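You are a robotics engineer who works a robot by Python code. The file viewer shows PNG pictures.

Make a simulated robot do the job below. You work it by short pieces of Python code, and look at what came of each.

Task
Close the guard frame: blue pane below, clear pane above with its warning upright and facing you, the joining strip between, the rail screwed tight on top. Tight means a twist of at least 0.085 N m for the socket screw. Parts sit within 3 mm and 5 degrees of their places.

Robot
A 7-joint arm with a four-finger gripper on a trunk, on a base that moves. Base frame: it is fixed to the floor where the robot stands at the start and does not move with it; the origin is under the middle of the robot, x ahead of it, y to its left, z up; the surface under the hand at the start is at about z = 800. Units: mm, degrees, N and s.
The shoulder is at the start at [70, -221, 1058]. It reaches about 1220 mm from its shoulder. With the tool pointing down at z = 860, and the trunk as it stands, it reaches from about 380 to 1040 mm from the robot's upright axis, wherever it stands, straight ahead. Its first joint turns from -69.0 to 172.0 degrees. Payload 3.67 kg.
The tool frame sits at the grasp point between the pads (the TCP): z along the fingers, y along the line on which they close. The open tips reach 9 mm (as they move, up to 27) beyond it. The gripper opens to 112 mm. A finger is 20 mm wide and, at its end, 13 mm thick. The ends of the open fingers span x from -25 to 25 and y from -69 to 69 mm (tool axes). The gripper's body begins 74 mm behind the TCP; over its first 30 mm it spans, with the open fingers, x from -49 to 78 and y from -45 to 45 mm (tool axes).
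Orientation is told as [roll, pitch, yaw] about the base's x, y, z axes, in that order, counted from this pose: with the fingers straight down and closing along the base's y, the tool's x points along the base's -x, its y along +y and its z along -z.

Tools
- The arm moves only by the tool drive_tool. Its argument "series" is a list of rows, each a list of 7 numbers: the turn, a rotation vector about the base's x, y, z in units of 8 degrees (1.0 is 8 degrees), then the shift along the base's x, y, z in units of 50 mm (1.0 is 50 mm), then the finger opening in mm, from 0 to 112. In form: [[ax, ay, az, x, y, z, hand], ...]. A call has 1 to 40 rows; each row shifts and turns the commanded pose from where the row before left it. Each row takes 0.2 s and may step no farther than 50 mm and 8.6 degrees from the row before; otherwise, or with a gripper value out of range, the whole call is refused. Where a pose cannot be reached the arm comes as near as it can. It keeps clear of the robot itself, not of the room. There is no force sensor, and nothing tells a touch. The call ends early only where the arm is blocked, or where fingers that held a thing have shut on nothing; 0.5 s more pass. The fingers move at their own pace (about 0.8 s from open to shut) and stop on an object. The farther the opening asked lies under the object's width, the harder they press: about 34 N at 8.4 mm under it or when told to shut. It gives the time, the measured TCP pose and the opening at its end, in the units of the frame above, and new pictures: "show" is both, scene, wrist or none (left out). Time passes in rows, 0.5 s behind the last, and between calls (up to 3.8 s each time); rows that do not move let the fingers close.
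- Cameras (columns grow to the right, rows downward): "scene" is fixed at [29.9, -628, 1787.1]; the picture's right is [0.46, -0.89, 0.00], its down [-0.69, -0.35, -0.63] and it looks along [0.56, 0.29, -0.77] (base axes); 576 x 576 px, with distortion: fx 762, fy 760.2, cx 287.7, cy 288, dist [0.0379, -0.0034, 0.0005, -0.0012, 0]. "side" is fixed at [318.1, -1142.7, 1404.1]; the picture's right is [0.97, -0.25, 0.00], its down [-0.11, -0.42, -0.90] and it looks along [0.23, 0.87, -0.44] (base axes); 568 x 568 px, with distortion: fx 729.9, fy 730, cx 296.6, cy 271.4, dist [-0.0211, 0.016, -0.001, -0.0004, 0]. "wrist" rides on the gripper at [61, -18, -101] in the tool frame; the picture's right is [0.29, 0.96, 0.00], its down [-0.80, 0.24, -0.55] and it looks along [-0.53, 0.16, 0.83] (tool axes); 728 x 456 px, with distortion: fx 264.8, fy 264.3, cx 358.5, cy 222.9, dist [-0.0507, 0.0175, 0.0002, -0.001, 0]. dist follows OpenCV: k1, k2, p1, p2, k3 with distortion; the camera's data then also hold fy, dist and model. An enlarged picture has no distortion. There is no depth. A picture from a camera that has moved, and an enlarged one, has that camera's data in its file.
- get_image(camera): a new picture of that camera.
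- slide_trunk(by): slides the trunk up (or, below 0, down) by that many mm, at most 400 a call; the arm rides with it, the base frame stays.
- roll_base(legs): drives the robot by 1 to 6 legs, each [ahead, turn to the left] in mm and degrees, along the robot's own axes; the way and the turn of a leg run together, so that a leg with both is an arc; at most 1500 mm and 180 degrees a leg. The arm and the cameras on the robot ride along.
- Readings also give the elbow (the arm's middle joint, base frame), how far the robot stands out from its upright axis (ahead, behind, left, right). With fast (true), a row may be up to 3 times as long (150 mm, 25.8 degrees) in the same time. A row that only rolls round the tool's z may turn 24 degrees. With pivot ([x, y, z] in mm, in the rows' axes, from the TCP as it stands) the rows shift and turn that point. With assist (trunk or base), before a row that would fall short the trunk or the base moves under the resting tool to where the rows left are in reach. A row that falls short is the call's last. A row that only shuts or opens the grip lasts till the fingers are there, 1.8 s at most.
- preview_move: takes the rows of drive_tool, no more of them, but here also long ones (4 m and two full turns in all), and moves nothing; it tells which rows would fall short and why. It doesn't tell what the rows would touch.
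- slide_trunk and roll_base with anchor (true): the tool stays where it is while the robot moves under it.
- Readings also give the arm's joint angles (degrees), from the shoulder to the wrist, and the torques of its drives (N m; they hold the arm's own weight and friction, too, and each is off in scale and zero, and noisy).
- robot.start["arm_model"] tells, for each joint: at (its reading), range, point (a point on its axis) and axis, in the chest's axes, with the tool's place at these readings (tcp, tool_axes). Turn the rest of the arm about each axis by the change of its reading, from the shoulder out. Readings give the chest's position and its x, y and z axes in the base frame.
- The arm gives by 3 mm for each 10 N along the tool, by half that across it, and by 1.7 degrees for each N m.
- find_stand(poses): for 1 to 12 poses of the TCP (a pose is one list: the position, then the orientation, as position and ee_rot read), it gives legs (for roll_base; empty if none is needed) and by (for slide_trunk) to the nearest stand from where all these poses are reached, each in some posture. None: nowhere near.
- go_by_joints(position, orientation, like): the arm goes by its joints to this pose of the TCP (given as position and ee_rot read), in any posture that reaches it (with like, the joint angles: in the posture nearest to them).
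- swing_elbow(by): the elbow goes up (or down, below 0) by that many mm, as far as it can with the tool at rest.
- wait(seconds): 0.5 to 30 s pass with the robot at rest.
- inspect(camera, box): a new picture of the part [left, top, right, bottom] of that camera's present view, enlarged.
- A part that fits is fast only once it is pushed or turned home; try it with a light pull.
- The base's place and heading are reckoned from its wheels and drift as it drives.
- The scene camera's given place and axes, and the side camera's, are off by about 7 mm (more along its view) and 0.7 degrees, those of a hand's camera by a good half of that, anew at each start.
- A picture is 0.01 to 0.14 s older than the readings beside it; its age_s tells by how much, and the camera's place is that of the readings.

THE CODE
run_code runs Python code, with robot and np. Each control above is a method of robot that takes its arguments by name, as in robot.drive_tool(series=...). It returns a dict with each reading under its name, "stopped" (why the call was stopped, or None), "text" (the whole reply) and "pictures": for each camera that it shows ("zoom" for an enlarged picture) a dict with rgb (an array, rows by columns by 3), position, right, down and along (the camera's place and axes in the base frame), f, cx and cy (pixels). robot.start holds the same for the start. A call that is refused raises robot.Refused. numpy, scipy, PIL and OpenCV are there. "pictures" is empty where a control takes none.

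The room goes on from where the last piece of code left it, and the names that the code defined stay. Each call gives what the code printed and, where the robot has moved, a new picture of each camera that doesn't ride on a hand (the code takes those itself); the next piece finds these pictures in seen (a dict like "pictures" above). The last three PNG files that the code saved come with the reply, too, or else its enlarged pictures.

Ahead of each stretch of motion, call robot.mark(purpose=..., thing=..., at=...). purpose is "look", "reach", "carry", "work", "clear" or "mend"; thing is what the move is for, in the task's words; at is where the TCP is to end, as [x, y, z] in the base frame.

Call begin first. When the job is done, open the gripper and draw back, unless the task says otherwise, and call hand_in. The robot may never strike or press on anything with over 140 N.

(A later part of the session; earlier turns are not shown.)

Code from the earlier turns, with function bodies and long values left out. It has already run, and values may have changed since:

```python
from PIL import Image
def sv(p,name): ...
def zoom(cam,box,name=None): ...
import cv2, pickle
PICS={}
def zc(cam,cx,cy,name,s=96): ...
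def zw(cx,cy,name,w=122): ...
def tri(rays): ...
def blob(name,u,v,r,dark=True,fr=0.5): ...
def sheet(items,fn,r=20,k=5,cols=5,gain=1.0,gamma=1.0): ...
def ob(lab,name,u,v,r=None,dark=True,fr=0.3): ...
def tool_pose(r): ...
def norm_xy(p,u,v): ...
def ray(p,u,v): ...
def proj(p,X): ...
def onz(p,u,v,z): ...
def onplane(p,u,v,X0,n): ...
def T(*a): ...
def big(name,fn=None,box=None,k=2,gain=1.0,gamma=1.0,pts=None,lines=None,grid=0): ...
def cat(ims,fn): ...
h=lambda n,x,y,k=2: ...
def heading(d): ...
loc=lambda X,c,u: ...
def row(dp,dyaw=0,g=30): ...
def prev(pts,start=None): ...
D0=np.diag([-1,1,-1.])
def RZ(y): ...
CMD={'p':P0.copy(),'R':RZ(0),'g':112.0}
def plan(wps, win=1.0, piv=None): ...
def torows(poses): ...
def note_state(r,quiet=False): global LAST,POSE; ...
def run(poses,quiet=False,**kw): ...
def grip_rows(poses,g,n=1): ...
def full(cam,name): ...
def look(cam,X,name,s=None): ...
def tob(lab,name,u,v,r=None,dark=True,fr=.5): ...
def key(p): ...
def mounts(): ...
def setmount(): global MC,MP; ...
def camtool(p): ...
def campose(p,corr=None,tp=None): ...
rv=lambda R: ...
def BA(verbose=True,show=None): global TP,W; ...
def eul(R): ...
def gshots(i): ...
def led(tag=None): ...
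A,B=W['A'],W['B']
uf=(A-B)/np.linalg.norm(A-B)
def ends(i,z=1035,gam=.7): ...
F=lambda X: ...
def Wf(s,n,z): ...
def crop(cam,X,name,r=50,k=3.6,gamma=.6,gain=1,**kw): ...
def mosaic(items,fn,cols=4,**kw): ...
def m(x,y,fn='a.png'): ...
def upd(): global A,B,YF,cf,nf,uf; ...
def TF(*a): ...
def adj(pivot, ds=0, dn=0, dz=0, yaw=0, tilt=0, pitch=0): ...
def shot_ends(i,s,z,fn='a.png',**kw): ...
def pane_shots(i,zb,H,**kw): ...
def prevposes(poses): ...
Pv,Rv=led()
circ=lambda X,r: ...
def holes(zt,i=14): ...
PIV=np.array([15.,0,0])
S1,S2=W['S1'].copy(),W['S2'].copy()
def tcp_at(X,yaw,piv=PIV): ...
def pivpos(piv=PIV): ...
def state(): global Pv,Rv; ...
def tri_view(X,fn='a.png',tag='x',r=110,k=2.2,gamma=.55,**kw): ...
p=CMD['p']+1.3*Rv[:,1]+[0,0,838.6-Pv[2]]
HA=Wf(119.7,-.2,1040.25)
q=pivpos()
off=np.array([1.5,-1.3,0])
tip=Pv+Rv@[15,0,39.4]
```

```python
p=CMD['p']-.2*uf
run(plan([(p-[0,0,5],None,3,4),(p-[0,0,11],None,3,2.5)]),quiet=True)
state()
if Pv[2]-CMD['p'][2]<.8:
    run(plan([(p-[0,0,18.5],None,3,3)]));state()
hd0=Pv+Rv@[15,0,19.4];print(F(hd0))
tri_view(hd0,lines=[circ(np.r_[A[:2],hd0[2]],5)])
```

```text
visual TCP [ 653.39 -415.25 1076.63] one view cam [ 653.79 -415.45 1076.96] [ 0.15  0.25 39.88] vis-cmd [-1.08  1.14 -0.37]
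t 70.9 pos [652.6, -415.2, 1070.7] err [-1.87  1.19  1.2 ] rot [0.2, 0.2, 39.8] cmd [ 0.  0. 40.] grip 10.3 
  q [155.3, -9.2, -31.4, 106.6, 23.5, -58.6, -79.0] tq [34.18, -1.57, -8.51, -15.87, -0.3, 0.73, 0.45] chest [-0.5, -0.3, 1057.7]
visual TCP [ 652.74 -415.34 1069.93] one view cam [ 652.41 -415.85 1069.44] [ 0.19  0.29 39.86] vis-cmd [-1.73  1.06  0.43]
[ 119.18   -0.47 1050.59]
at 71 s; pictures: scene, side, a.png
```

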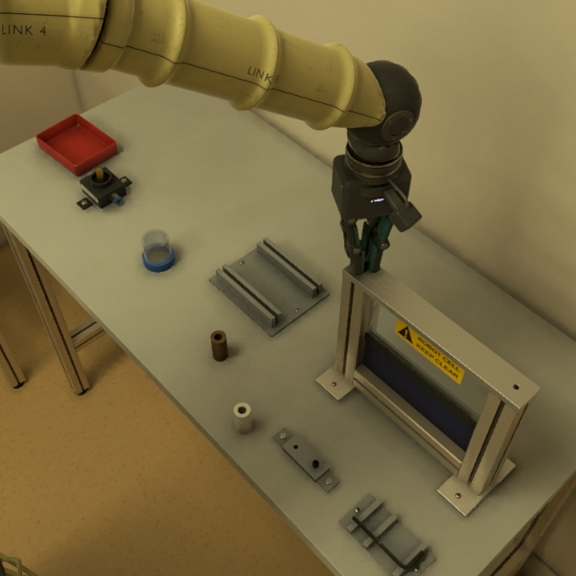

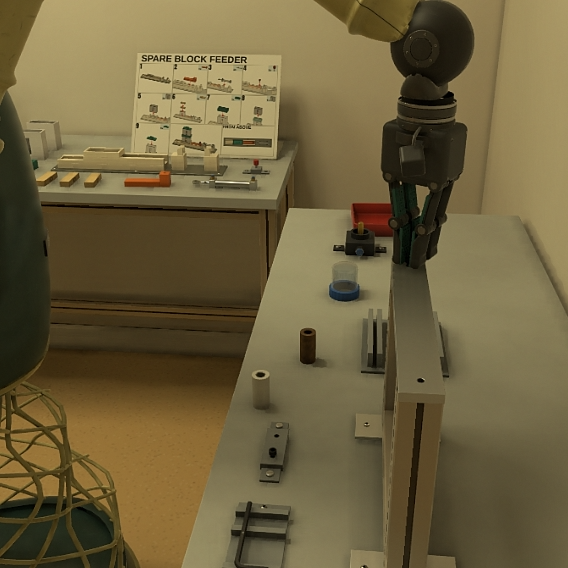

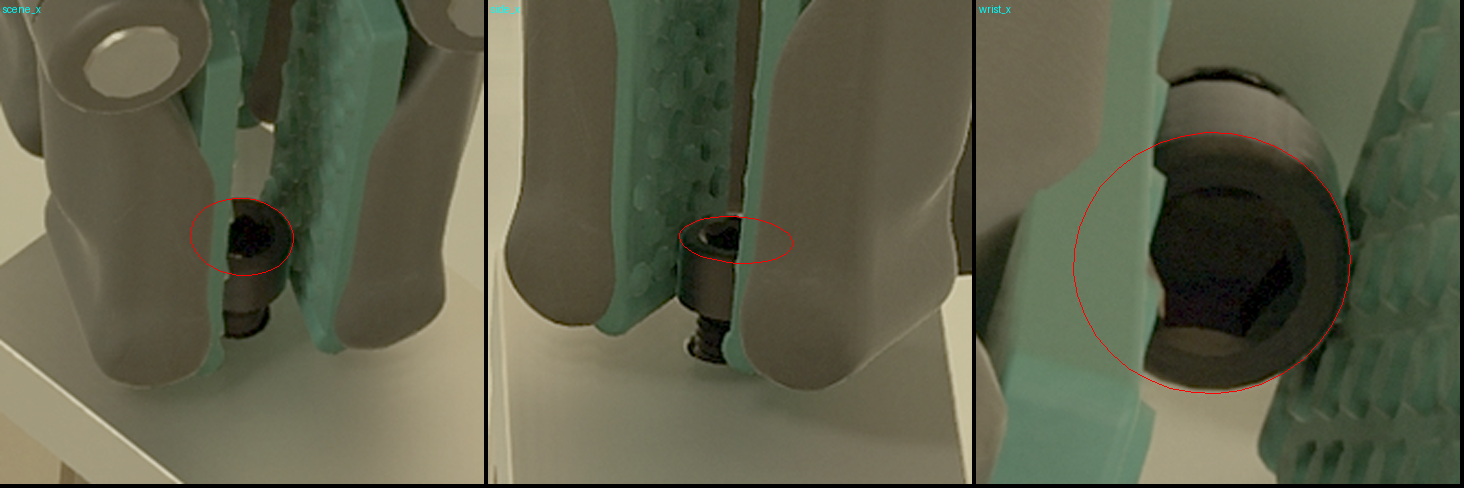

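```python
def twist(deg,dz=0,g=None,step=8.4,dxy=(0,0),piv=PIV,start=None,ramp=True):
    p0,R0_,g0=start or (CMD['p'],CMD['R'],CMD['g']);q=p0+R0_.apply(D0@piv)
    n=int(np.ceil(abs(deg)/step));w=np.ones(n)
    if ramp and step>9: w=np.r_[.5,np.ones(n-1),.5]
    out=[]
    for f in np.cumsum(w)/w.sum():
        R=RZ(deg*f)*R0_;out.append((q+f*np.array([*dxy,dz])-R.apply(D0@piv),R,g0 if g is None else g))
    return out
robot.mark(purpose='work',thing='socket screw',at=tcp_at(pivpos()-[0,0,1.5],-198))
st=(CMD['p']-[0,0,.8],CMD['R'],3)
ps=twist(-238,dz=-.66,start=st);prevposes(ps)
run(ps[:15]);state();hd0=Pv+Rv@[15,0,19.4];print(F(hd0))
tri_view(hd0,lines=[circ(np.r_[A[:2],1050.5],5)])
```

```text
every row is in reach
t 74.3 pos [642.4, -438.7, 1068.7] err [-2.38  2.23  0.34] rot [0.1, 0.4, -83.1] cmd [  0.    0.  -83.1] grip 9.8 
  q [151.0, -13.6, -39.9, 106.8, 32.5, -61.8, 33.9] tq [34.0, 0.02, -12.47, -13.0, -1.05, 0.67, 0.39] chest [-0.7, -0.6, 1058.2]
visual TCP [ 644.09 -438.37 1068.76] no view cam [ 644.09 -438.37 1068.76] [  0.1    0.33 -83.06] vis-cmd [-0.69  2.56  0.4 ]
[ 121.09    0.09 1049.46]
at 74 s; pictures: scene, side, a.png
```

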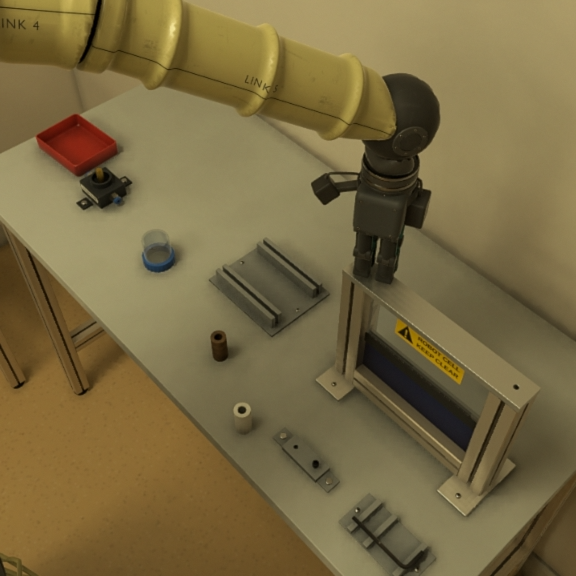

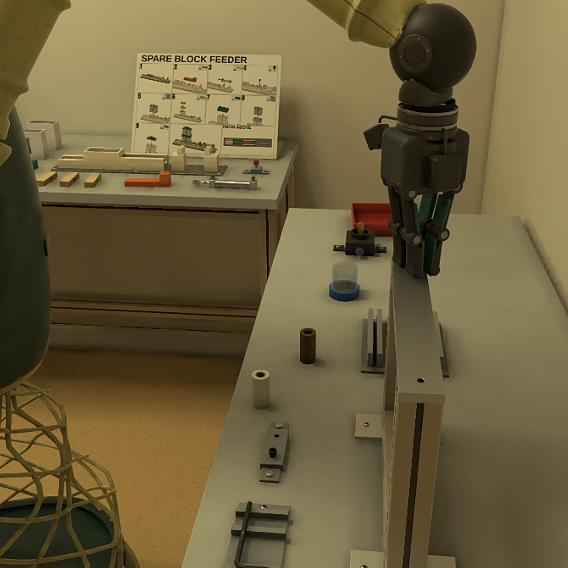

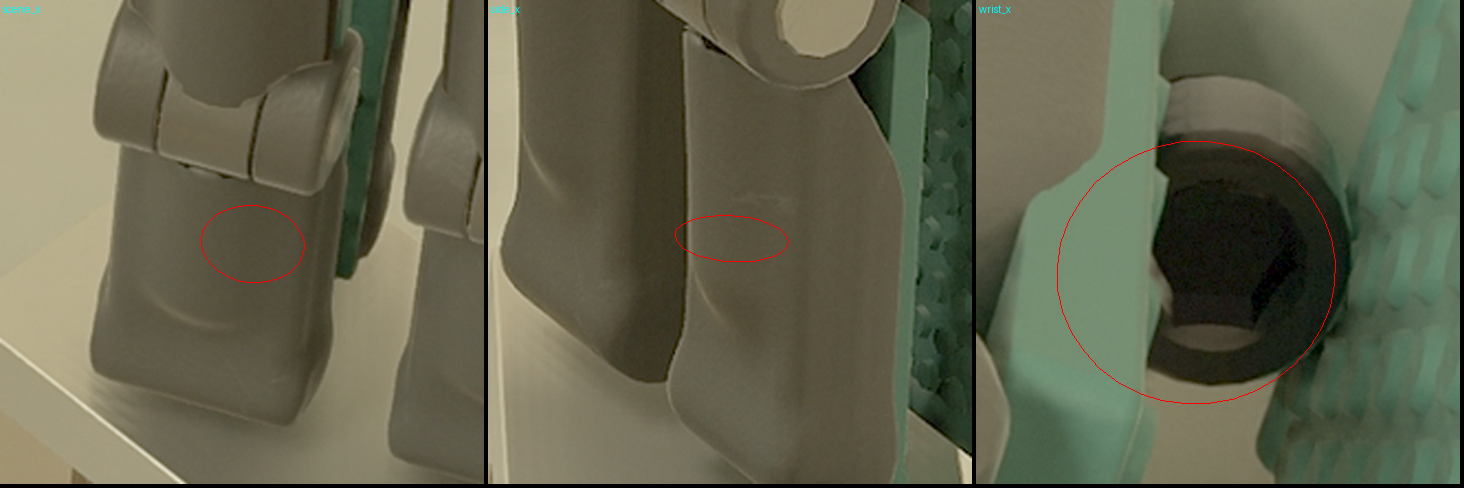

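```python
def hexview(name,zt,ax=None,k=22,half=7,gamma=.45):
    # view of the head's top face from straight above, base axes (x right, y up)
    ax=A if ax is None else ax;g=np.arange(-half*k,half*k+1)/k;X,Y=np.meshgrid(g,-g)
    uv=proj(name,np.c_[X.ravel()+ax[0],Y.ravel()+ax[1],np.full(X.size,zt)]).astype(np.float32).reshape(*X.shape,2)
    im=cv2.remap(PICS[name]['rgb'],uv[...,0],uv[...,1],cv2.INTER_CUBIC)
    return Image.fromarray(np.clip(255*(im/255*1.6)**gamma,0,255).astype(np.uint8))
ps=twist(-123,dz=-.35);prevposes(ps)
run(ps);state();i1=crop('wrist',Pv+Rv@[15,0,19.4],'wa',r=90,k=2,gamma=.5)
run([(CMD['p'],CMD['R'],14),(CMD['p']+[0,0,.5],CMD['R'],24)],quiet=True)
ps=twist(251,dz=0,g=24,step=23)
try: run(ps,fast=True)
except robot.Refused as e: print(e)
state()
tri_view(np.r_[A[:2],1050],lines=[circ(np.r_[A[:2],1050],5)]);i1.save('b.png')
```

```text
every row is in reach
t 77.6 pos [630.1, -417.7, 1067.6] err [ 0.59  1.73 -0.41] rot [-0.3, 0.1, 153.9] cmd [  0.    0.  153.9] grip 9.8 
  q [154.0, -14.3, -37.2, 109.9, 31.0, -60.0, 158.9] tq [34.16, 1.43, -11.55, -13.78, -0.53, 0.1, 0.57] chest [-0.2, -0.3, 1057.4]
visual TCP [ 629.   -417.21 1069.66] one view cam [ 629.35 -418.15 1067.27] [ -0.24   0.22 153.93] vis-cmd [-0.51  2.23  1.65]
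t 81.5 pos [652.9, -416.2, 1069.0] err [-0.7  -0.75  0.49] rot [0.1, 0.0, 45.1] cmd [ 0.   0.  44.9] grip 24.2 
  q [164.3, 40.2, 11.3, 106.8, -45.1, -69.5, -24.5] tq [28.5, -23.82, 11.35, -10.99, -0.12, 0.15, 0.63] chest [-0.3, -0.8, 1057.5]
visual TCP [ 653.34 -415.18 1069.63] no view cam [ 653.34 -415.18 1069.63] [ 0.08  0.07 45.08] vis-cmd [-0.26  0.27  1.12]
at 81 s; pictures: scene, side, a.png, b.png
```

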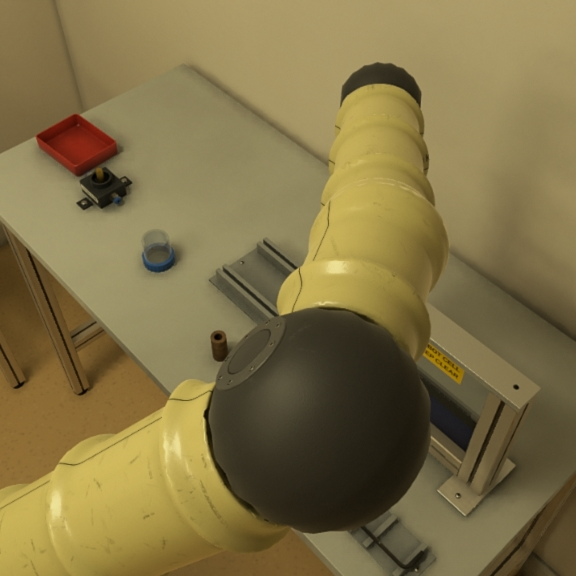

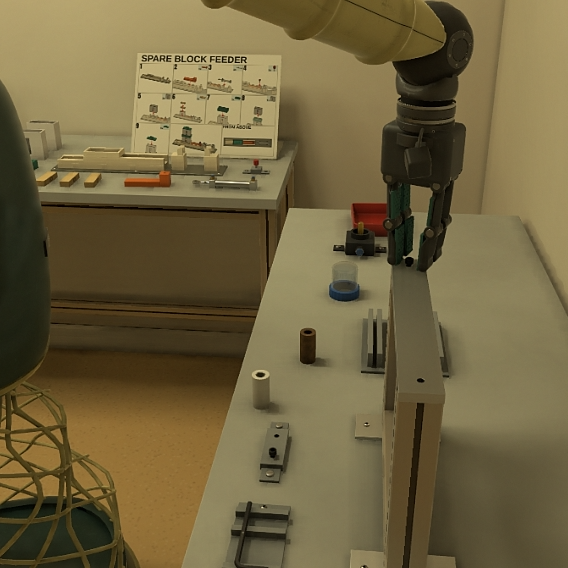

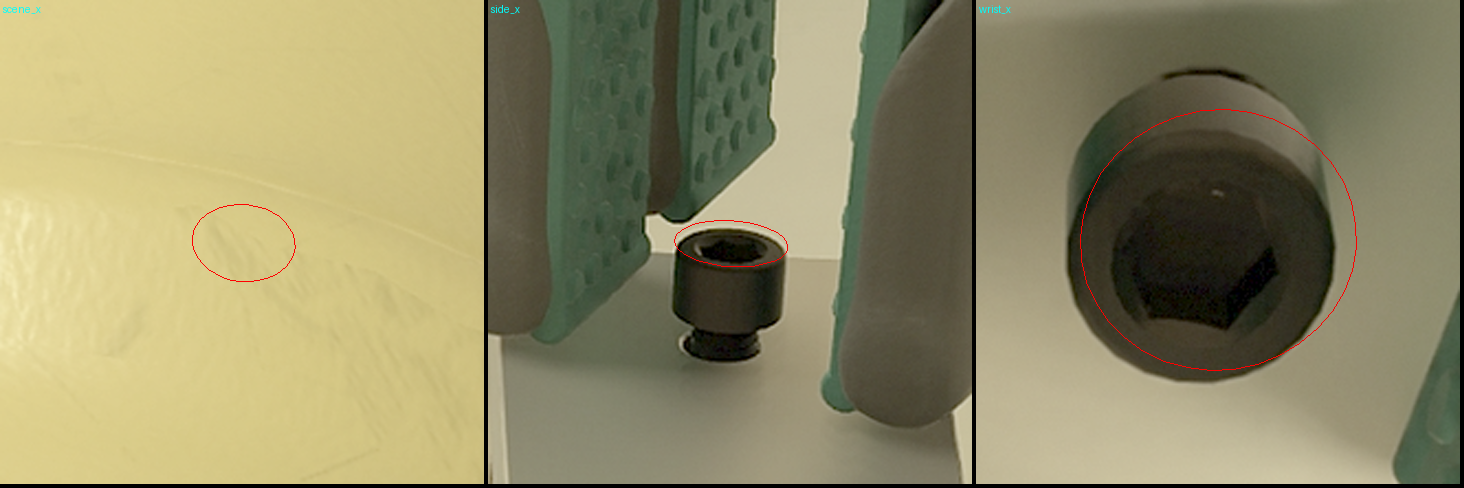

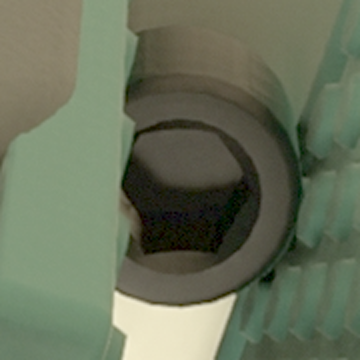

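```python
print(LAST['elbow'])
def holeB(zt=1039.9):
    q=[]
    for cam in('scene','side'):
        n=cam+'_hB';look(cam,np.r_[B[:2],zt],n);u,v=proj(n,np.r_[B[:2],zt]);u,v=blob(n,u,v,40,True,.5);q.append((n,*blob(n,u,v,30,True,.4)))
    return TF(*q)
holeB()
def onaxis(q,ax):
    o,d=ray(*q);t=((ax[:2]-o[:2])@d[:2])/(d[:2]@d[:2]);return o+t*d
print('head top',F(onaxis(m(730.5,249),A)))
run(twist(76,g=22));state();print(LAST['elbow'])
tri_view(np.r_[A[:2],1049.4],lines=[circ(np.r_[A[:2],1049.4],5)])
```

```text
[215.8, -552.9, 1435.6]
[-120.25    0.44 1039.86] [0.0, 0.0]
head top [ 119.92   -0.01 1049.41]
t 83.9 pos [633.5, -411.8, 1069.6] err [-1.77  1.36  1.09] rot [-0.2, -0.1, 121.0] cmd [  0.    0.  120.9] grip 20.5 
  q [161.4, 52.5, 23.8, 109.4, -56.1, -79.3, -90.8] tq [27.73, -26.82, 15.28, -9.25, -0.04, 0.27, 0.61] chest [-0.4, -0.7, 1057.9]
visual TCP [ 633.47 -411.97 1069.21] one view cam [ 633.46 -412.13 1068.71] [ -0.08  -0.06 121.1 ] vis-cmd [-1.81  1.19  0.7 ]
[206.0, -624.0, 1357.6]
at 84 s; pictures: scene, side, a.png
```

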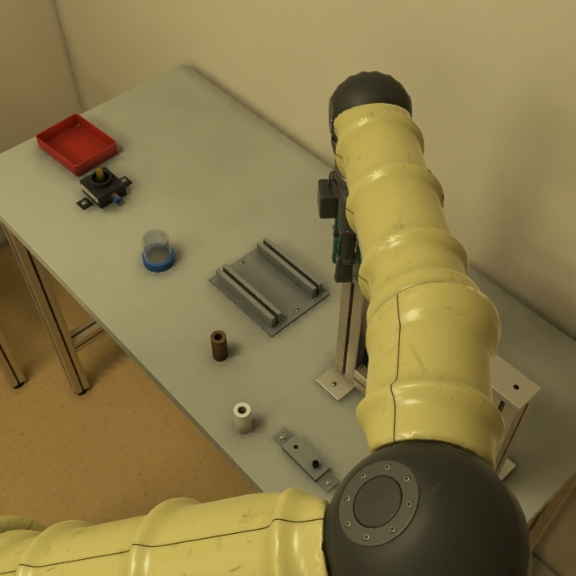

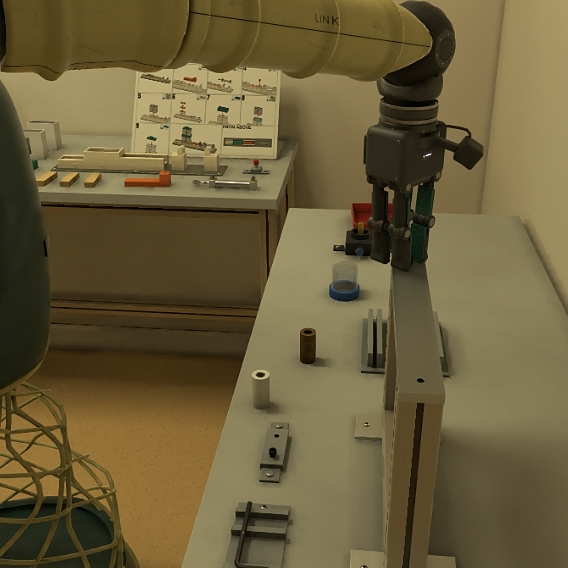

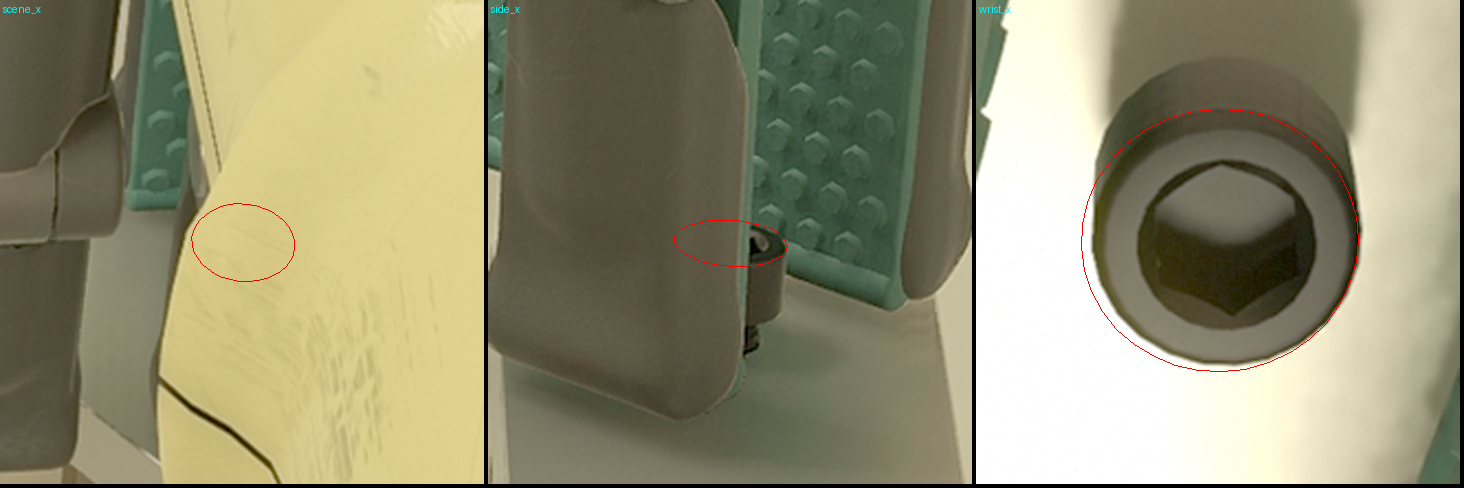

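```python
def maxtwist(sign,lo=200,hi=400):
    ok=None
    for d in range(lo,hi+1,15):
        r=robot.preview_move(series=torows(twist(sign*d,step=d/39.5,ramp=False)))
        if 'every row is in reach' in r['text']: ok=d
        else: print(d,r['text'][:200]);break
    return ok
print(maxtwist(-1,290,380))
st=(CMD['p']-[0,0,.6],CMD['R'],3)
run([st],quiet=True);state();i0=crop('wrist',Pv+Rv@[15,0,19.4],'wa',r=90,k=2,gamma=.5)
run(twist(-320,dz=-1.0));state();print(LAST['elbow']);i1=crop('wrist',Pv+Rv@[15,0,19.4],'wb',r=90,k=2,gamma=.5)
cat([i0,i1],'b.png')
tri_view(np.r_[A[:2],1048.5],lines=[circ(np.r_[A[:2],1048.5],5)])
```

```text
350 would fall short: row 40 (row 40: the arm would meet the robot's body; short by 3.0 mm and 9.0 degrees; another posture of the arm reaches the last pose; with assist the robot looks for a place from w
335
visual TCP [ 634.26 -412.35 1068.79] one view cam [ 634.78 -413.   1067.55] [ -0.26   0.14 121.26] vis-cmd [-1.01  0.81  0.89]
t 92.9 pos [628.4, -419.7, 1068.1] err [-0.4   1.43  1.19] rot [-0.1, -0.2, 160.7] cmd [  0.    0.  160.9] grip 9.8 
  q [154.9, -12.7, -35.7, 109.8, 28.7, -59.2, 153.8] tq [36.43, 0.72, -13.52, -13.87, -1.42, 0.65, 0.78] chest [-0.2, -0.2, 1058.1]
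visual TCP [ 627.79 -419.88 1069.04] no view cam [ 627.79 -419.88 1069.04] [ -0.27  -0.04 160.79] vis-cmd [-1.02  1.24  2.13]
[313.7, -126.4, 1509.9]
at 93 s; pictures: scene, side, b.png, a.png
```

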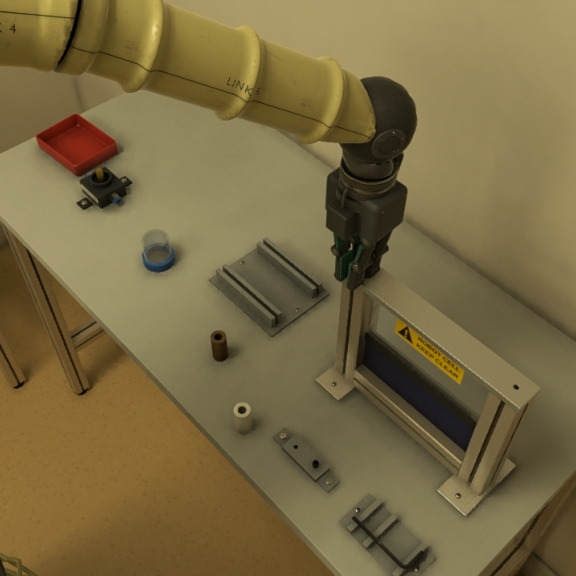

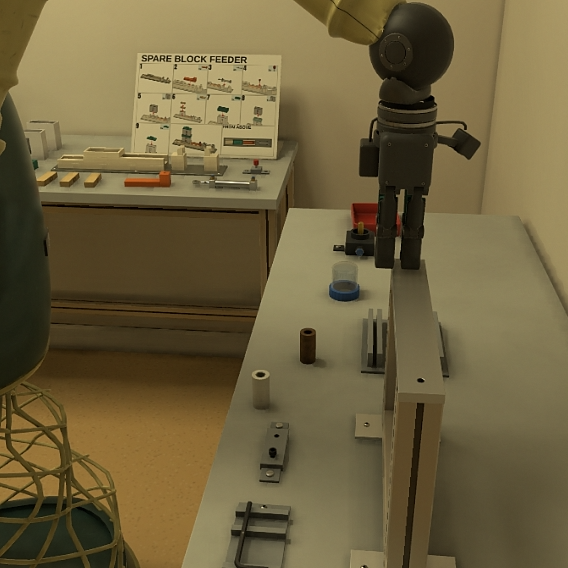

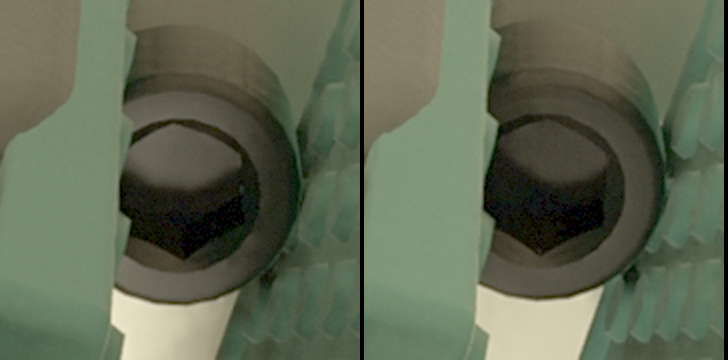

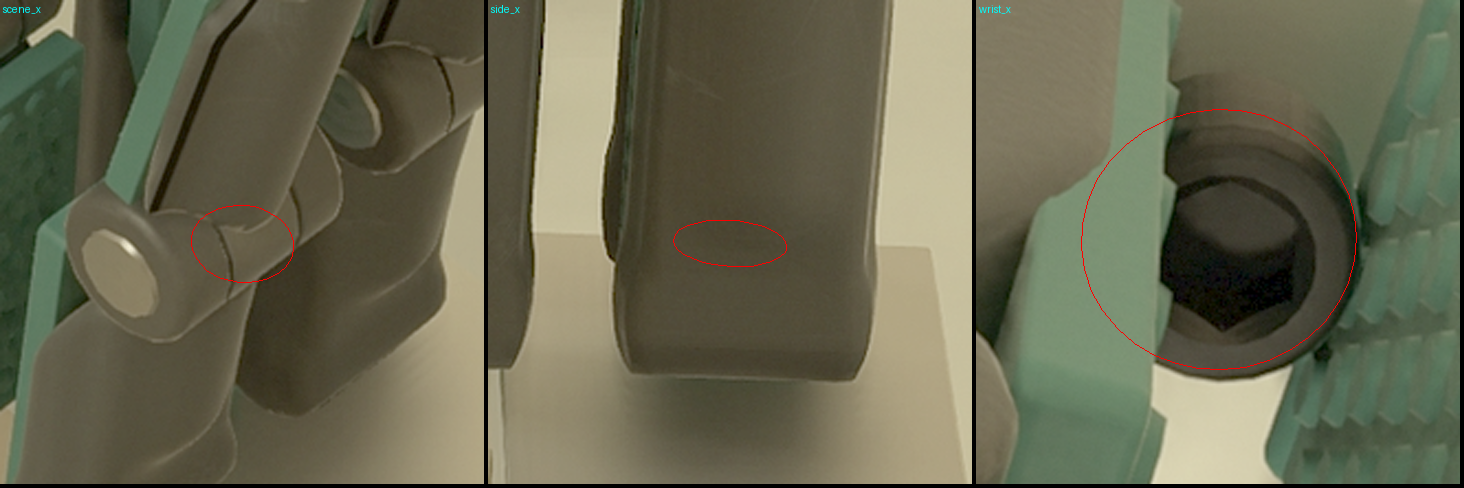

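```python
def roll(deg,g,step=23,piv=PIV,quiet=False):
    ps=twist(deg,g=g,step=step,piv=piv);rows=torows(ps)
    rows=[[0,0,r[2],0,0,0,g] for r in rows]
    r=robot.drive_tool(series=rows,pivot=CMD['R'].apply(D0@piv).tolist())
    CMD.update(p=ps[-1][0].copy(),R=ps[-1][1],g=g);note_state(r,quiet)
    if r['stopped']: raise RuntimeError('stopped')
def headz(ax,z0,show=None):
    # height of the head's top from its outline in the side camera
    X=np.r_[ax[:2],z0];look('side',X,'sd_head');g=PICS['sd_head']['rgb'].astype(float).mean(2)
    c=proj('sd_head',np.array(circ(X,4.7)));i=c[:,1].argmin();u,v=c[i];u=int(round(u));v0=int(v)-16
    col=g[v0:v0+36,u-2:u+3].mean(1);th=(col[:4].mean()+np.percentile(col,15))/2;j=np.argmax(col<th);vv=v0+j-1+(col[j-1]-th)/(col[j-1]-col[j])
    dv=proj('sd_head',X+[0,0,1])[1]-proj('sd_head',X)[1];z=z0+(vv-v)/dv
    if show: crop('side',np.r_[ax[:2],z],'sd_head',r=70,k=3,gamma=.55,lines=[circ(np.r_[ax[:2],z],5)]).save(show)
    return z
run([(CMD['p']+[0,0,.8],CMD['R'],14),(CMD['p']+[0,0,2.2],CMD['R'],22)],quiet=True)
try: roll(264,22)
except robot.Refused as e: print(e);run(twist(264,g=22,step=23),fast=True)
print(LAST['elbow']);print(headz(A,1048.5,'a.png'));holeB()
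```

```text
row 1 steps farther than a row can; nothing moved
t 97.1 pos [646.9, -412.2, 1071.6] err [-2.44  0.25  2.49] rot [-0.3, 0.1, 64.8] cmd [ 0.   0.  64.9] grip 21.9 
  q [163.5, 44.1, 15.5, 107.4, -49.1, -72.8, -40.5] tq [27.1, -24.08, 13.39, -10.63, -0.02, 0.1, 0.8] chest [-0.7, -0.7, 1057.8]
[211.3, -578.0, 1412.5]
1048.4254175228064
[-120.24    0.44 1039.86] [0.0, 0.0]
at 97 s; pictures: scene, side, a.png
```

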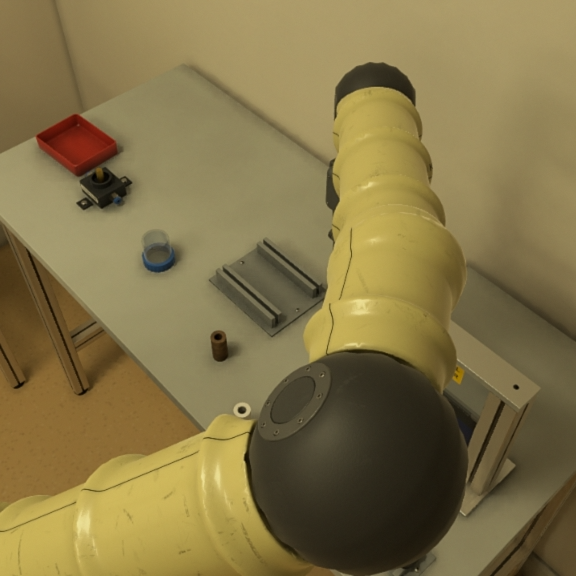

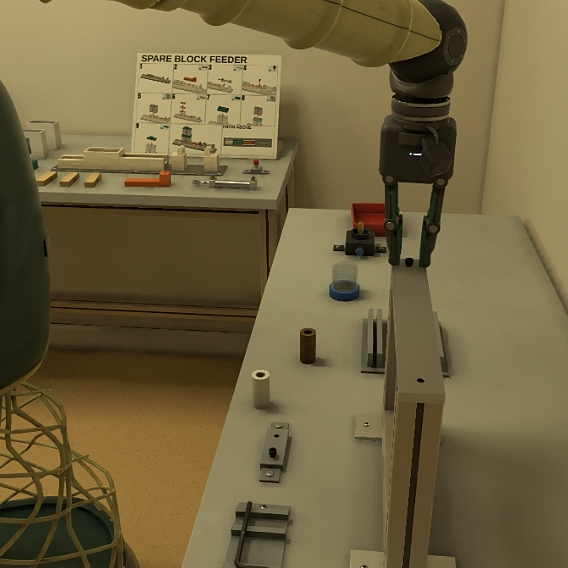

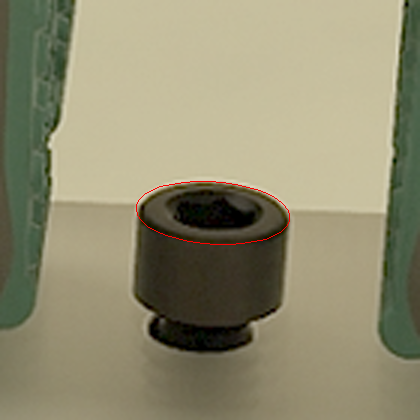

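```python
def hexcrop(tag):
    return crop('wrist',Pv+Rv@[15,0,20],tag,r=90,k=2,gamma=.5)
ps=twist(70,dz=-2.6,g=20);run(ps+[(ps[-1][0],ps[-1][1],3)]);state();i0=hexcrop('wa')
ps=twist(-335,dz=-.93,step=8.5);prevposes(ps)
run(ps);state();i1=hexcrop('wb');print(LAST['elbow'])
cat([i0,i1],'b.png')
QA=pivpos().copy();print(QA)
def back(total,q_end,g=22,lift=9,tail=3):
    # open and lift, roll about the tool's own axis, then settle on the head again
    p,R=CMD['p'],CMD['R'];ps=[(p+[0,0,.8],R,15),(p+[0,0,3],R,g),(p+[0,0,lift],RZ(8)*R,g)]
    mid=total-8-8*tail;n=int(np.ceil(mid/23.5))
    ps+=[(p+[0,0,lift],RZ(8+mid*i/n)*R,g) for i in range(1,n+1)]
    Re=RZ(total)*R
    for i,f,dz in zip(range(1,tail+1),[.75,1,1],[lift,lift*.75,2.5]):
        Ri=RZ(total-8*(tail-i))*R;pe=q_end-Ri.apply(D0@PIV);ps.append((np.r_[(p+f*(pe-p))[:2],q_end[2]+dz],Ri,g))
    return ps+[(q_end-Re.apply(D0@PIV),Re,g)]
try: run(back(330,QA+[0,0,.3]))
except robot.Refused as e: print(e)
state();print(LAST['elbow']);tri_view(np.r_[A[:2],1047.5],lines=[circ(np.r_[A[:2],1047.5],5)])
```

```text
t 100.2 pos [631.6, -415.0, 1068.2] err [-0.79  0.41  1.69] rot [-0.1, -0.2, 135.0] cmd [  0.    0.  134.9] grip 9.8 
  q [160.1, 54.8, 26.6, 109.5, -57.9, -81.6, -103.6] tq [27.78, -26.99, 15.6, -8.33, 0.26, -1.02, 0.56] chest [-0.1, -0.7, 1057.9]
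visual TCP [ 631.5  -414.32 1068.53] one view cam [ 631.48 -414.66 1067.46] [ -0.12  -0.21 135.08] vis-cmd [-0.89  1.09  2.02]
every row is in reach
t 108.7 pos [628.6, -419.2, 1068.7] err [-0.29  1.68  3.12] rot [-0.3, 0.1, 159.8] cmd [  0.    0.  159.9] grip 9.8 
  q [155.1, -12.5, -35.4, 109.9, 28.5, -58.8, 155.1] tq [33.74, 0.91, -13.29, -15.01, -1.11, 0.69, 0.6] chest [-0.4, -0.4, 1057.8]
visual TCP [ 628.59 -419.6  1066.83] no view cam [ 628.59 -419.6  1066.83] [ -0.31   0.14 159.77] vis-cmd [-0.3   1.27  1.25]
[312.9, -128.1, 1511.5]
[ 642.98 -426.03 1065.58]
t 113.3 pos [632.5, -413.2, 1068.5] err [-0.86  1.33  2.62] rot [0.1, 0.0, 129.7] cmd [  0.    0.  129.9] grip 21.5 
  q [160.1, 54.2, 26.1, 109.4, -57.6, -81.2, -98.5] tq [27.53, -27.04, 14.87, -9.16, 0.02, 0.25, 0.64] chest [-0.5, -0.5, 1058.1]
visual TCP [ 632.73 -412.18 1068.85] one view cam [ 631.84 -411.86 1068.55] [  0.17  -0.01 129.87] vis-cmd [-0.63  2.34  2.97]
[209.1, -634.4, 1346.8]
at 113 s; pictures: scene, side, b.png, a.png
```

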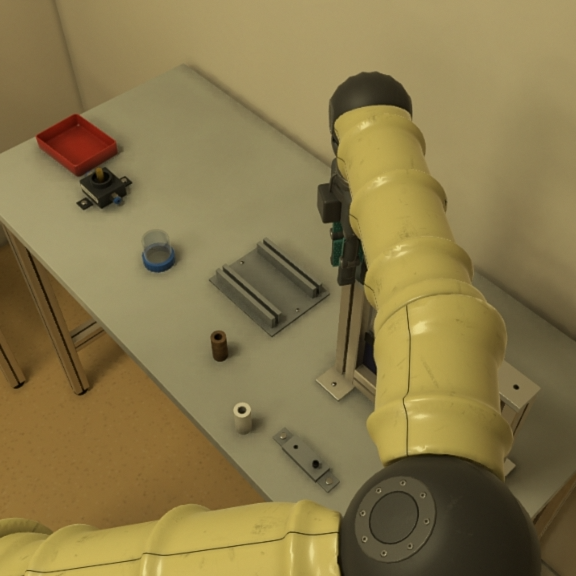

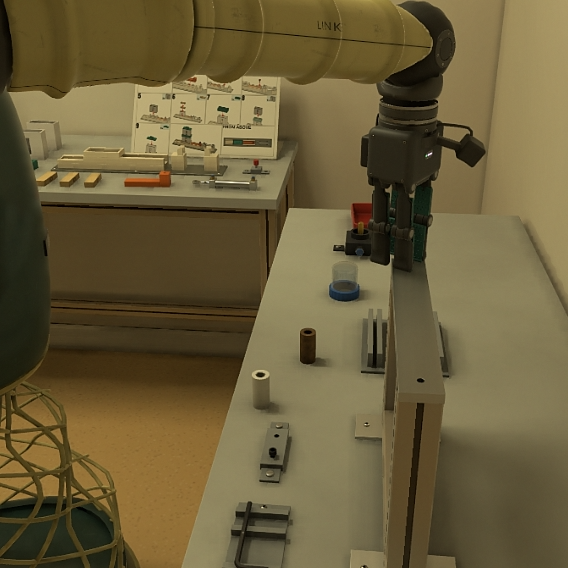

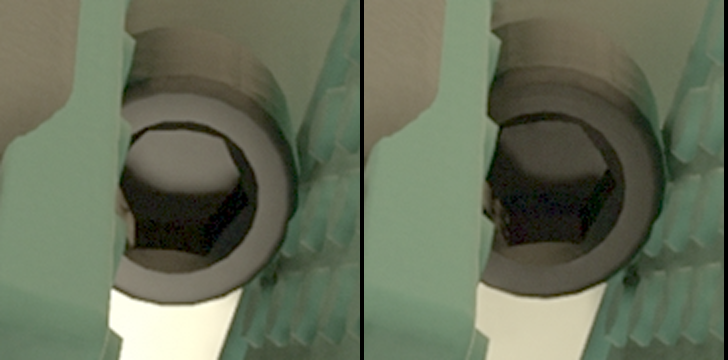

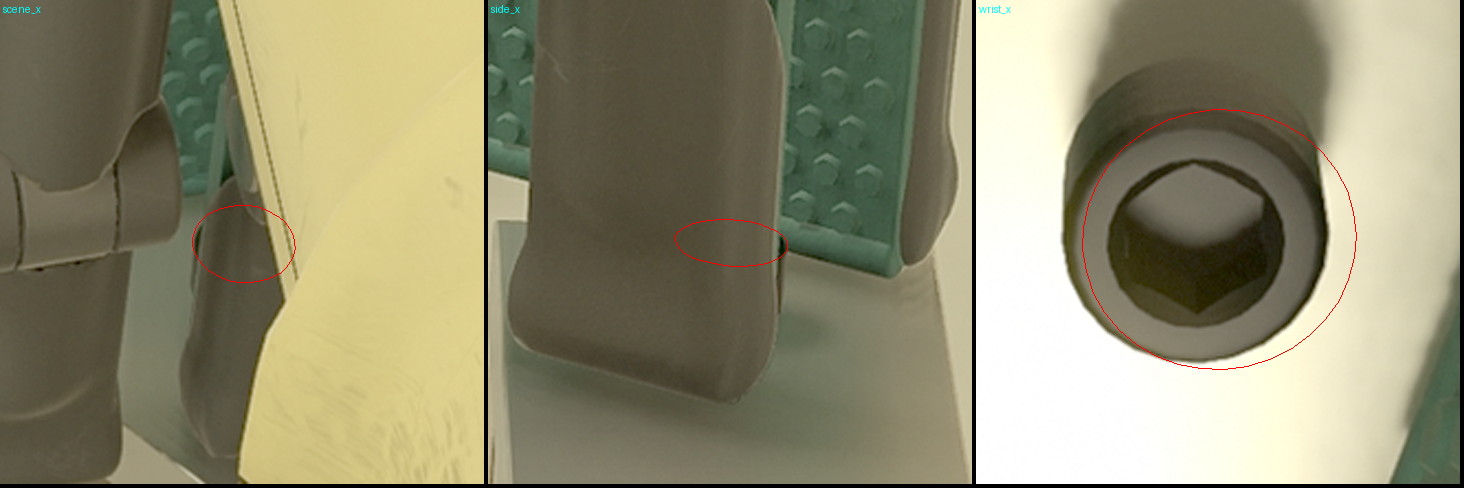

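```python
p=CMD['p']-[0,0,1.1]
run([(p,CMD['R'],16),(p,CMD['R'],3)],quiet=True);state();i0=hexcrop('wa')
ps=twist(-330,dz=-.8,step=8.5)
run(ps);state();i1=hexcrop('wb');cat([i0,i1],'b.png');holeB()
tri_view(np.r_[A[:2],1046.6],lines=[circ(np.r_[A[:2],1046.6],5)])
```

```text
visual TCP [ 632.62 -413.76 1067.52] one view cam [ 631.75 -413.4  1067.36] [  0.1    0.05 129.8 ] vis-cmd [-0.73  0.77  2.74]
t 122.2 pos [628.5, -420.1, 1066.4] err [-0.39  0.78  2.42] rot [0.0, 0.0, 159.6] cmd [  0.    0.  159.9] grip 9.8 
  q [155.3, -12.2, -35.0, 109.9, 27.8, -58.5, 155.8] tq [35.27, 0.36, -10.72, -15.67, -0.4, 0.74, 0.55] chest [-0.2, -0.3, 1058.4]
visual TCP [ 627.92 -418.72 1067.05] no view cam [ 627.92 -418.72 1067.05] [  0.06   0.05 159.66] vis-cmd [-0.97  2.15  3.07]
[-120.24   -2.96 1039.86] [0.01, 0.01]
at 122 s; pictures: scene, side, b.png, a.png
```

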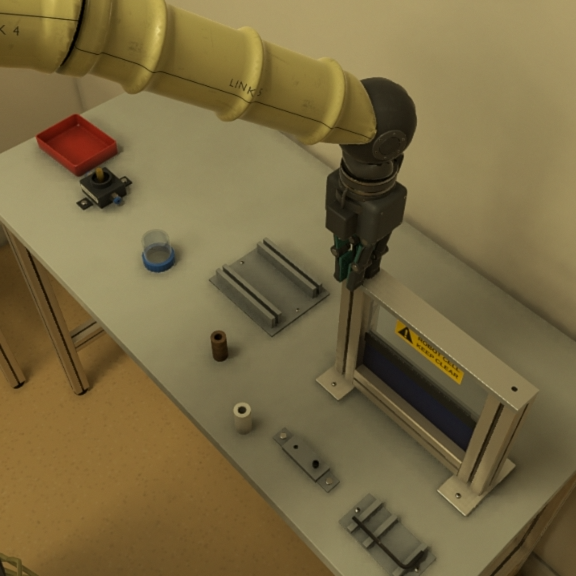

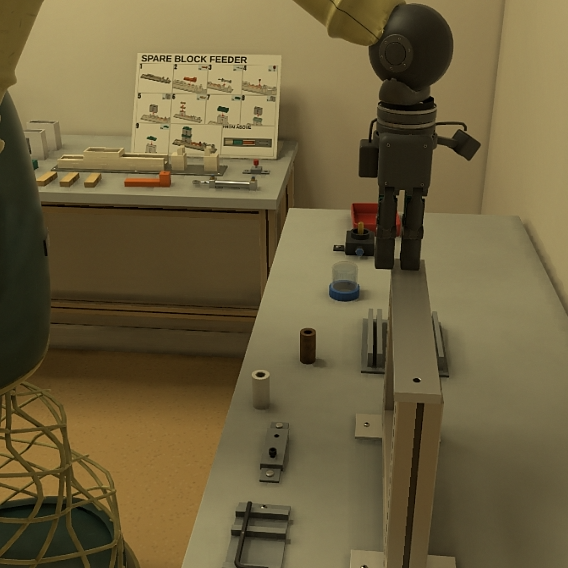

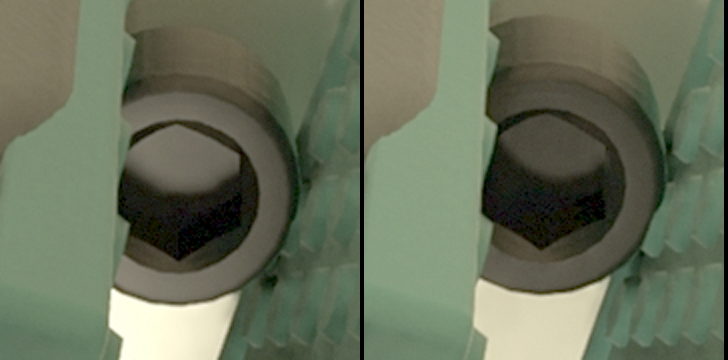

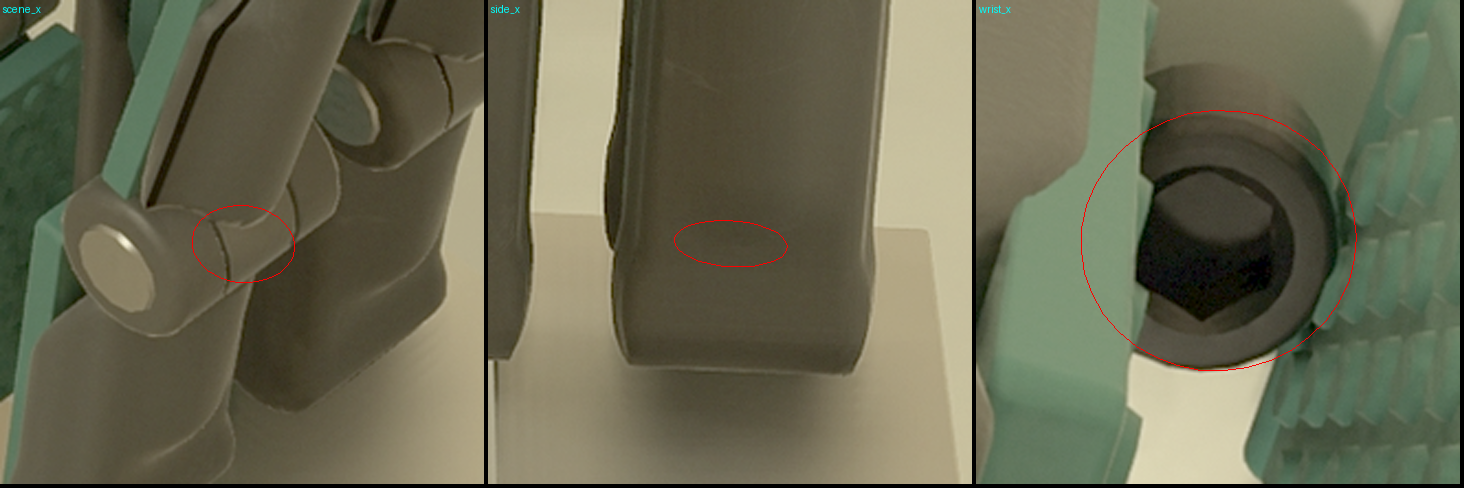

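```python
robot.mark(purpose='clear',thing='socket screw',at=(CMD['p']+[0,0,25]).tolist())
run([(CMD['p']+[0,0,.8],CMD['R'],15),(CMD['p']+[0,0,4],CMD['R'],24)],quiet=True)
robot.mark(purpose='reach',thing='second socket screw',at=tcp_at(np.r_[S2[:2],838.7],45))
off=np.array([.7,-.5,-2])
ps=plan([(pivpos()+[0,0,24],-190,26,24,20),(Wf(70,-125,1088),-110,26,45,20),(np.r_[S2[:2],970]+off,-20,26,45,20),(np.r_[S2[:2],875]+off,45,26,40,20),(np.r_[S2[:2],850]+off,45,26,15)],piv=PIV)
prevposes(ps);run(ps,fast=True);print(LAST['elbow'])
state();print('screw in tool',Rv.T@(S2-Pv));print(headz(A,1046.6,'b.png'));holeB()
tri_view(S2,lines=[circ(S2,5)])
```

```text
every row is in reach
t 127.0 pos [477.0, -434.8, 849.5] err [-3.14  0.75  1.5 ] rot [0.0, 0.3, 44.8] cmd [ 0.  0. 45.] grip 26.4 
  q [161.3, 22.4, -20.2, 133.9, -34.4, -24.1, -39.8] tq [25.15, -16.63, 2.63, -7.47, -0.09, 0.05, 0.65] chest [0.3, -0.8, 1057.0]
[254.2, -431.8, 1497.5]
visual TCP [ 477.96 -434.78  850.22] [0.22, 0.22] cam [ 478.09 -434.83  850.58] [ 0.16  0.24 44.81] vis-cmd [-2.19  0.77  2.22]
screw in tool [13.99 -1.33 30.42]
1046.5788694060454
[-120.88   -2.81 1039.87] [0.01, 0.01]
at 127 s; pictures: scene, side, b.png, a.png
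```

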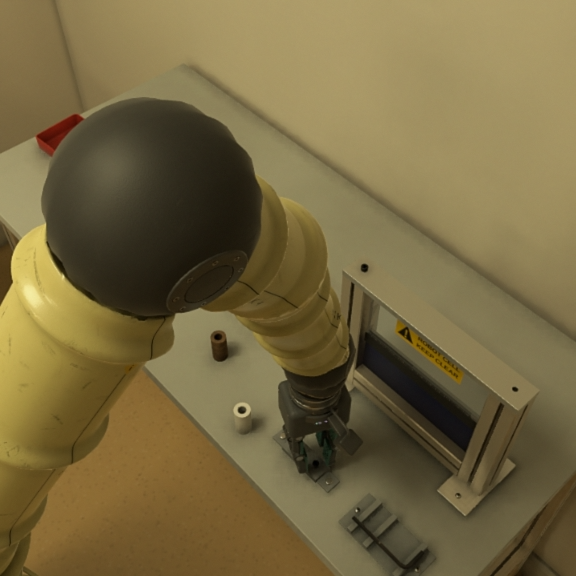

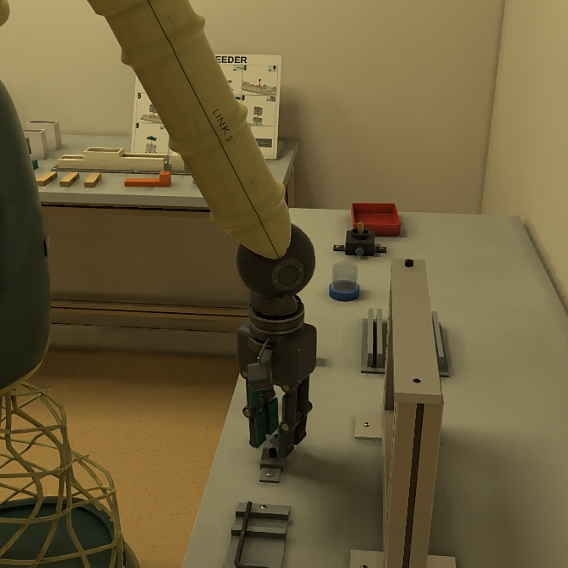

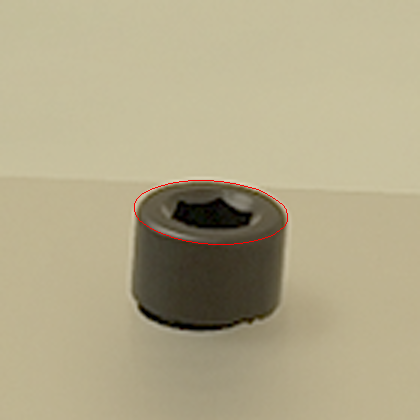

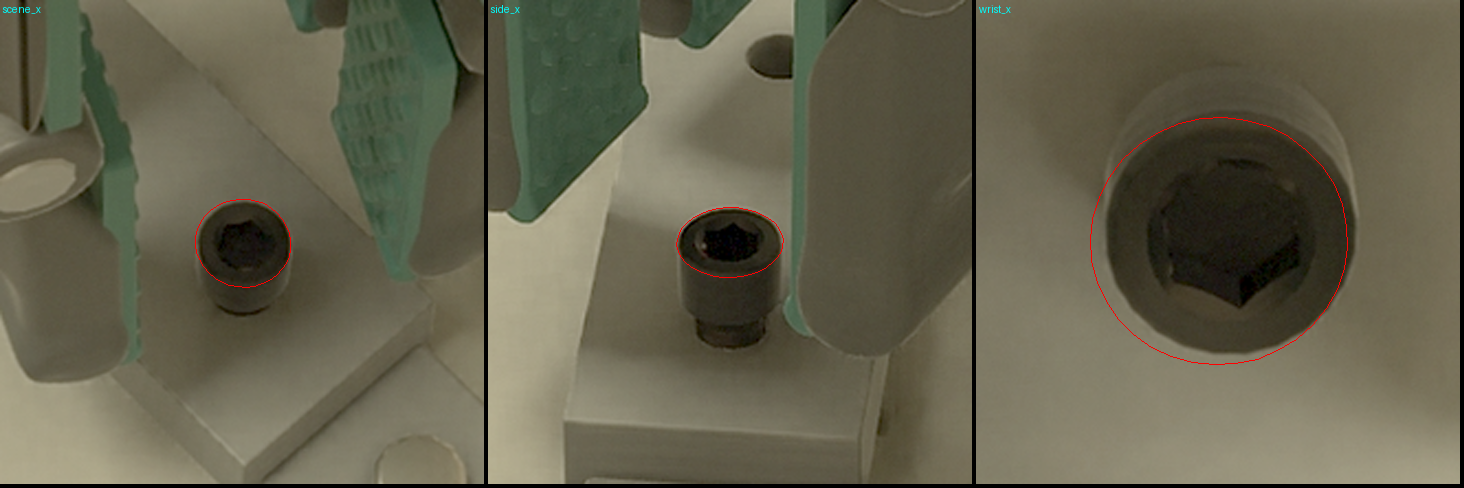

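```python
p=CMD['p']-.6*Rv[:,1]-.6*Rv[:,0]+[0,0,839.0-Pv[2]]
run(grip_rows(plan([(p,None,17,6)]),3))
state();print('screw in tool',Rv.T@(S2-Pv));assert 8.5<LAST['grip_width']<11.5
HB=Wf(-120.88,-2.81,1040.25)
robot.mark(purpose='carry',thing='second socket screw',at=tcp_at(np.r_[HB[:2],1073],45))
q=pivpos();off=np.array([1.5,-1.3,-2])
run(plan([(q+[0,0,18],None,3,7),(q+[5,-5,60],None,3,35),(Wf(-70,-110,1110),None,3,48),(np.r_[HB[:2],1108]+off,45,3,40),(np.r_[HB[:2],1085]+off,45,3,12)],piv=PIV));print(LAST['elbow'])
state();tip=Pv+Rv@[15,0,39.4];print(F(tip))
tri_view(tip+[0,0,5],lines=[circ(tip,2),circ(tip+[0,0,20],5)],r=130,k=1.85)
```

```text
t 128.4 pos [479.4, -434.1, 839.8] err [-1.59  1.45  3.02] rot [0.0, 0.2, 44.8] cmd [ 0.  0. 45.] grip 10.1 
  q [159.8, 22.4, -20.1, 133.8, -34.7, -22.7, -39.5] tq [23.63, -16.16, 2.6, -6.8, -0.04, 0.26, 0.68] chest [0.3, -0.7, 1057.0]
visual TCP [ 479.09 -433.93  840.06] [0.17, 0.17] cam [ 478.81 -434.81  840.11] [ 0.14  0.11 44.78] vis-cmd [-1.9   1.62  3.29]
screw in tool [15.49 -1.12 20.24]
t 131.9 pos [566.1, -638.1, 1086.7] err [-1.78  1.93  3.7 ] rot [0.0, 0.2, 44.8] cmd [ 0.  0. 45.] grip 10.1 
  q [155.3, 4.2, -47.9, 100.7, 17.6, -60.5, -99.8] tq [30.76, -16.5, -5.8, -15.7, -0.36, 0.17, 0.52] chest [0.7, 0.3, 1056.5]
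[309.4, -285.1, 1514.4]
visual TCP [ 566.63 -638.46 1087.95] one view cam [ 566.5  -638.58 1087.84] [ 0.03  0.14 44.79] vis-cmd [-1.25  1.56  4.95]
[-120.62   -2.78 1048.59]
at 132 s; pictures: scene, side, a.png
```

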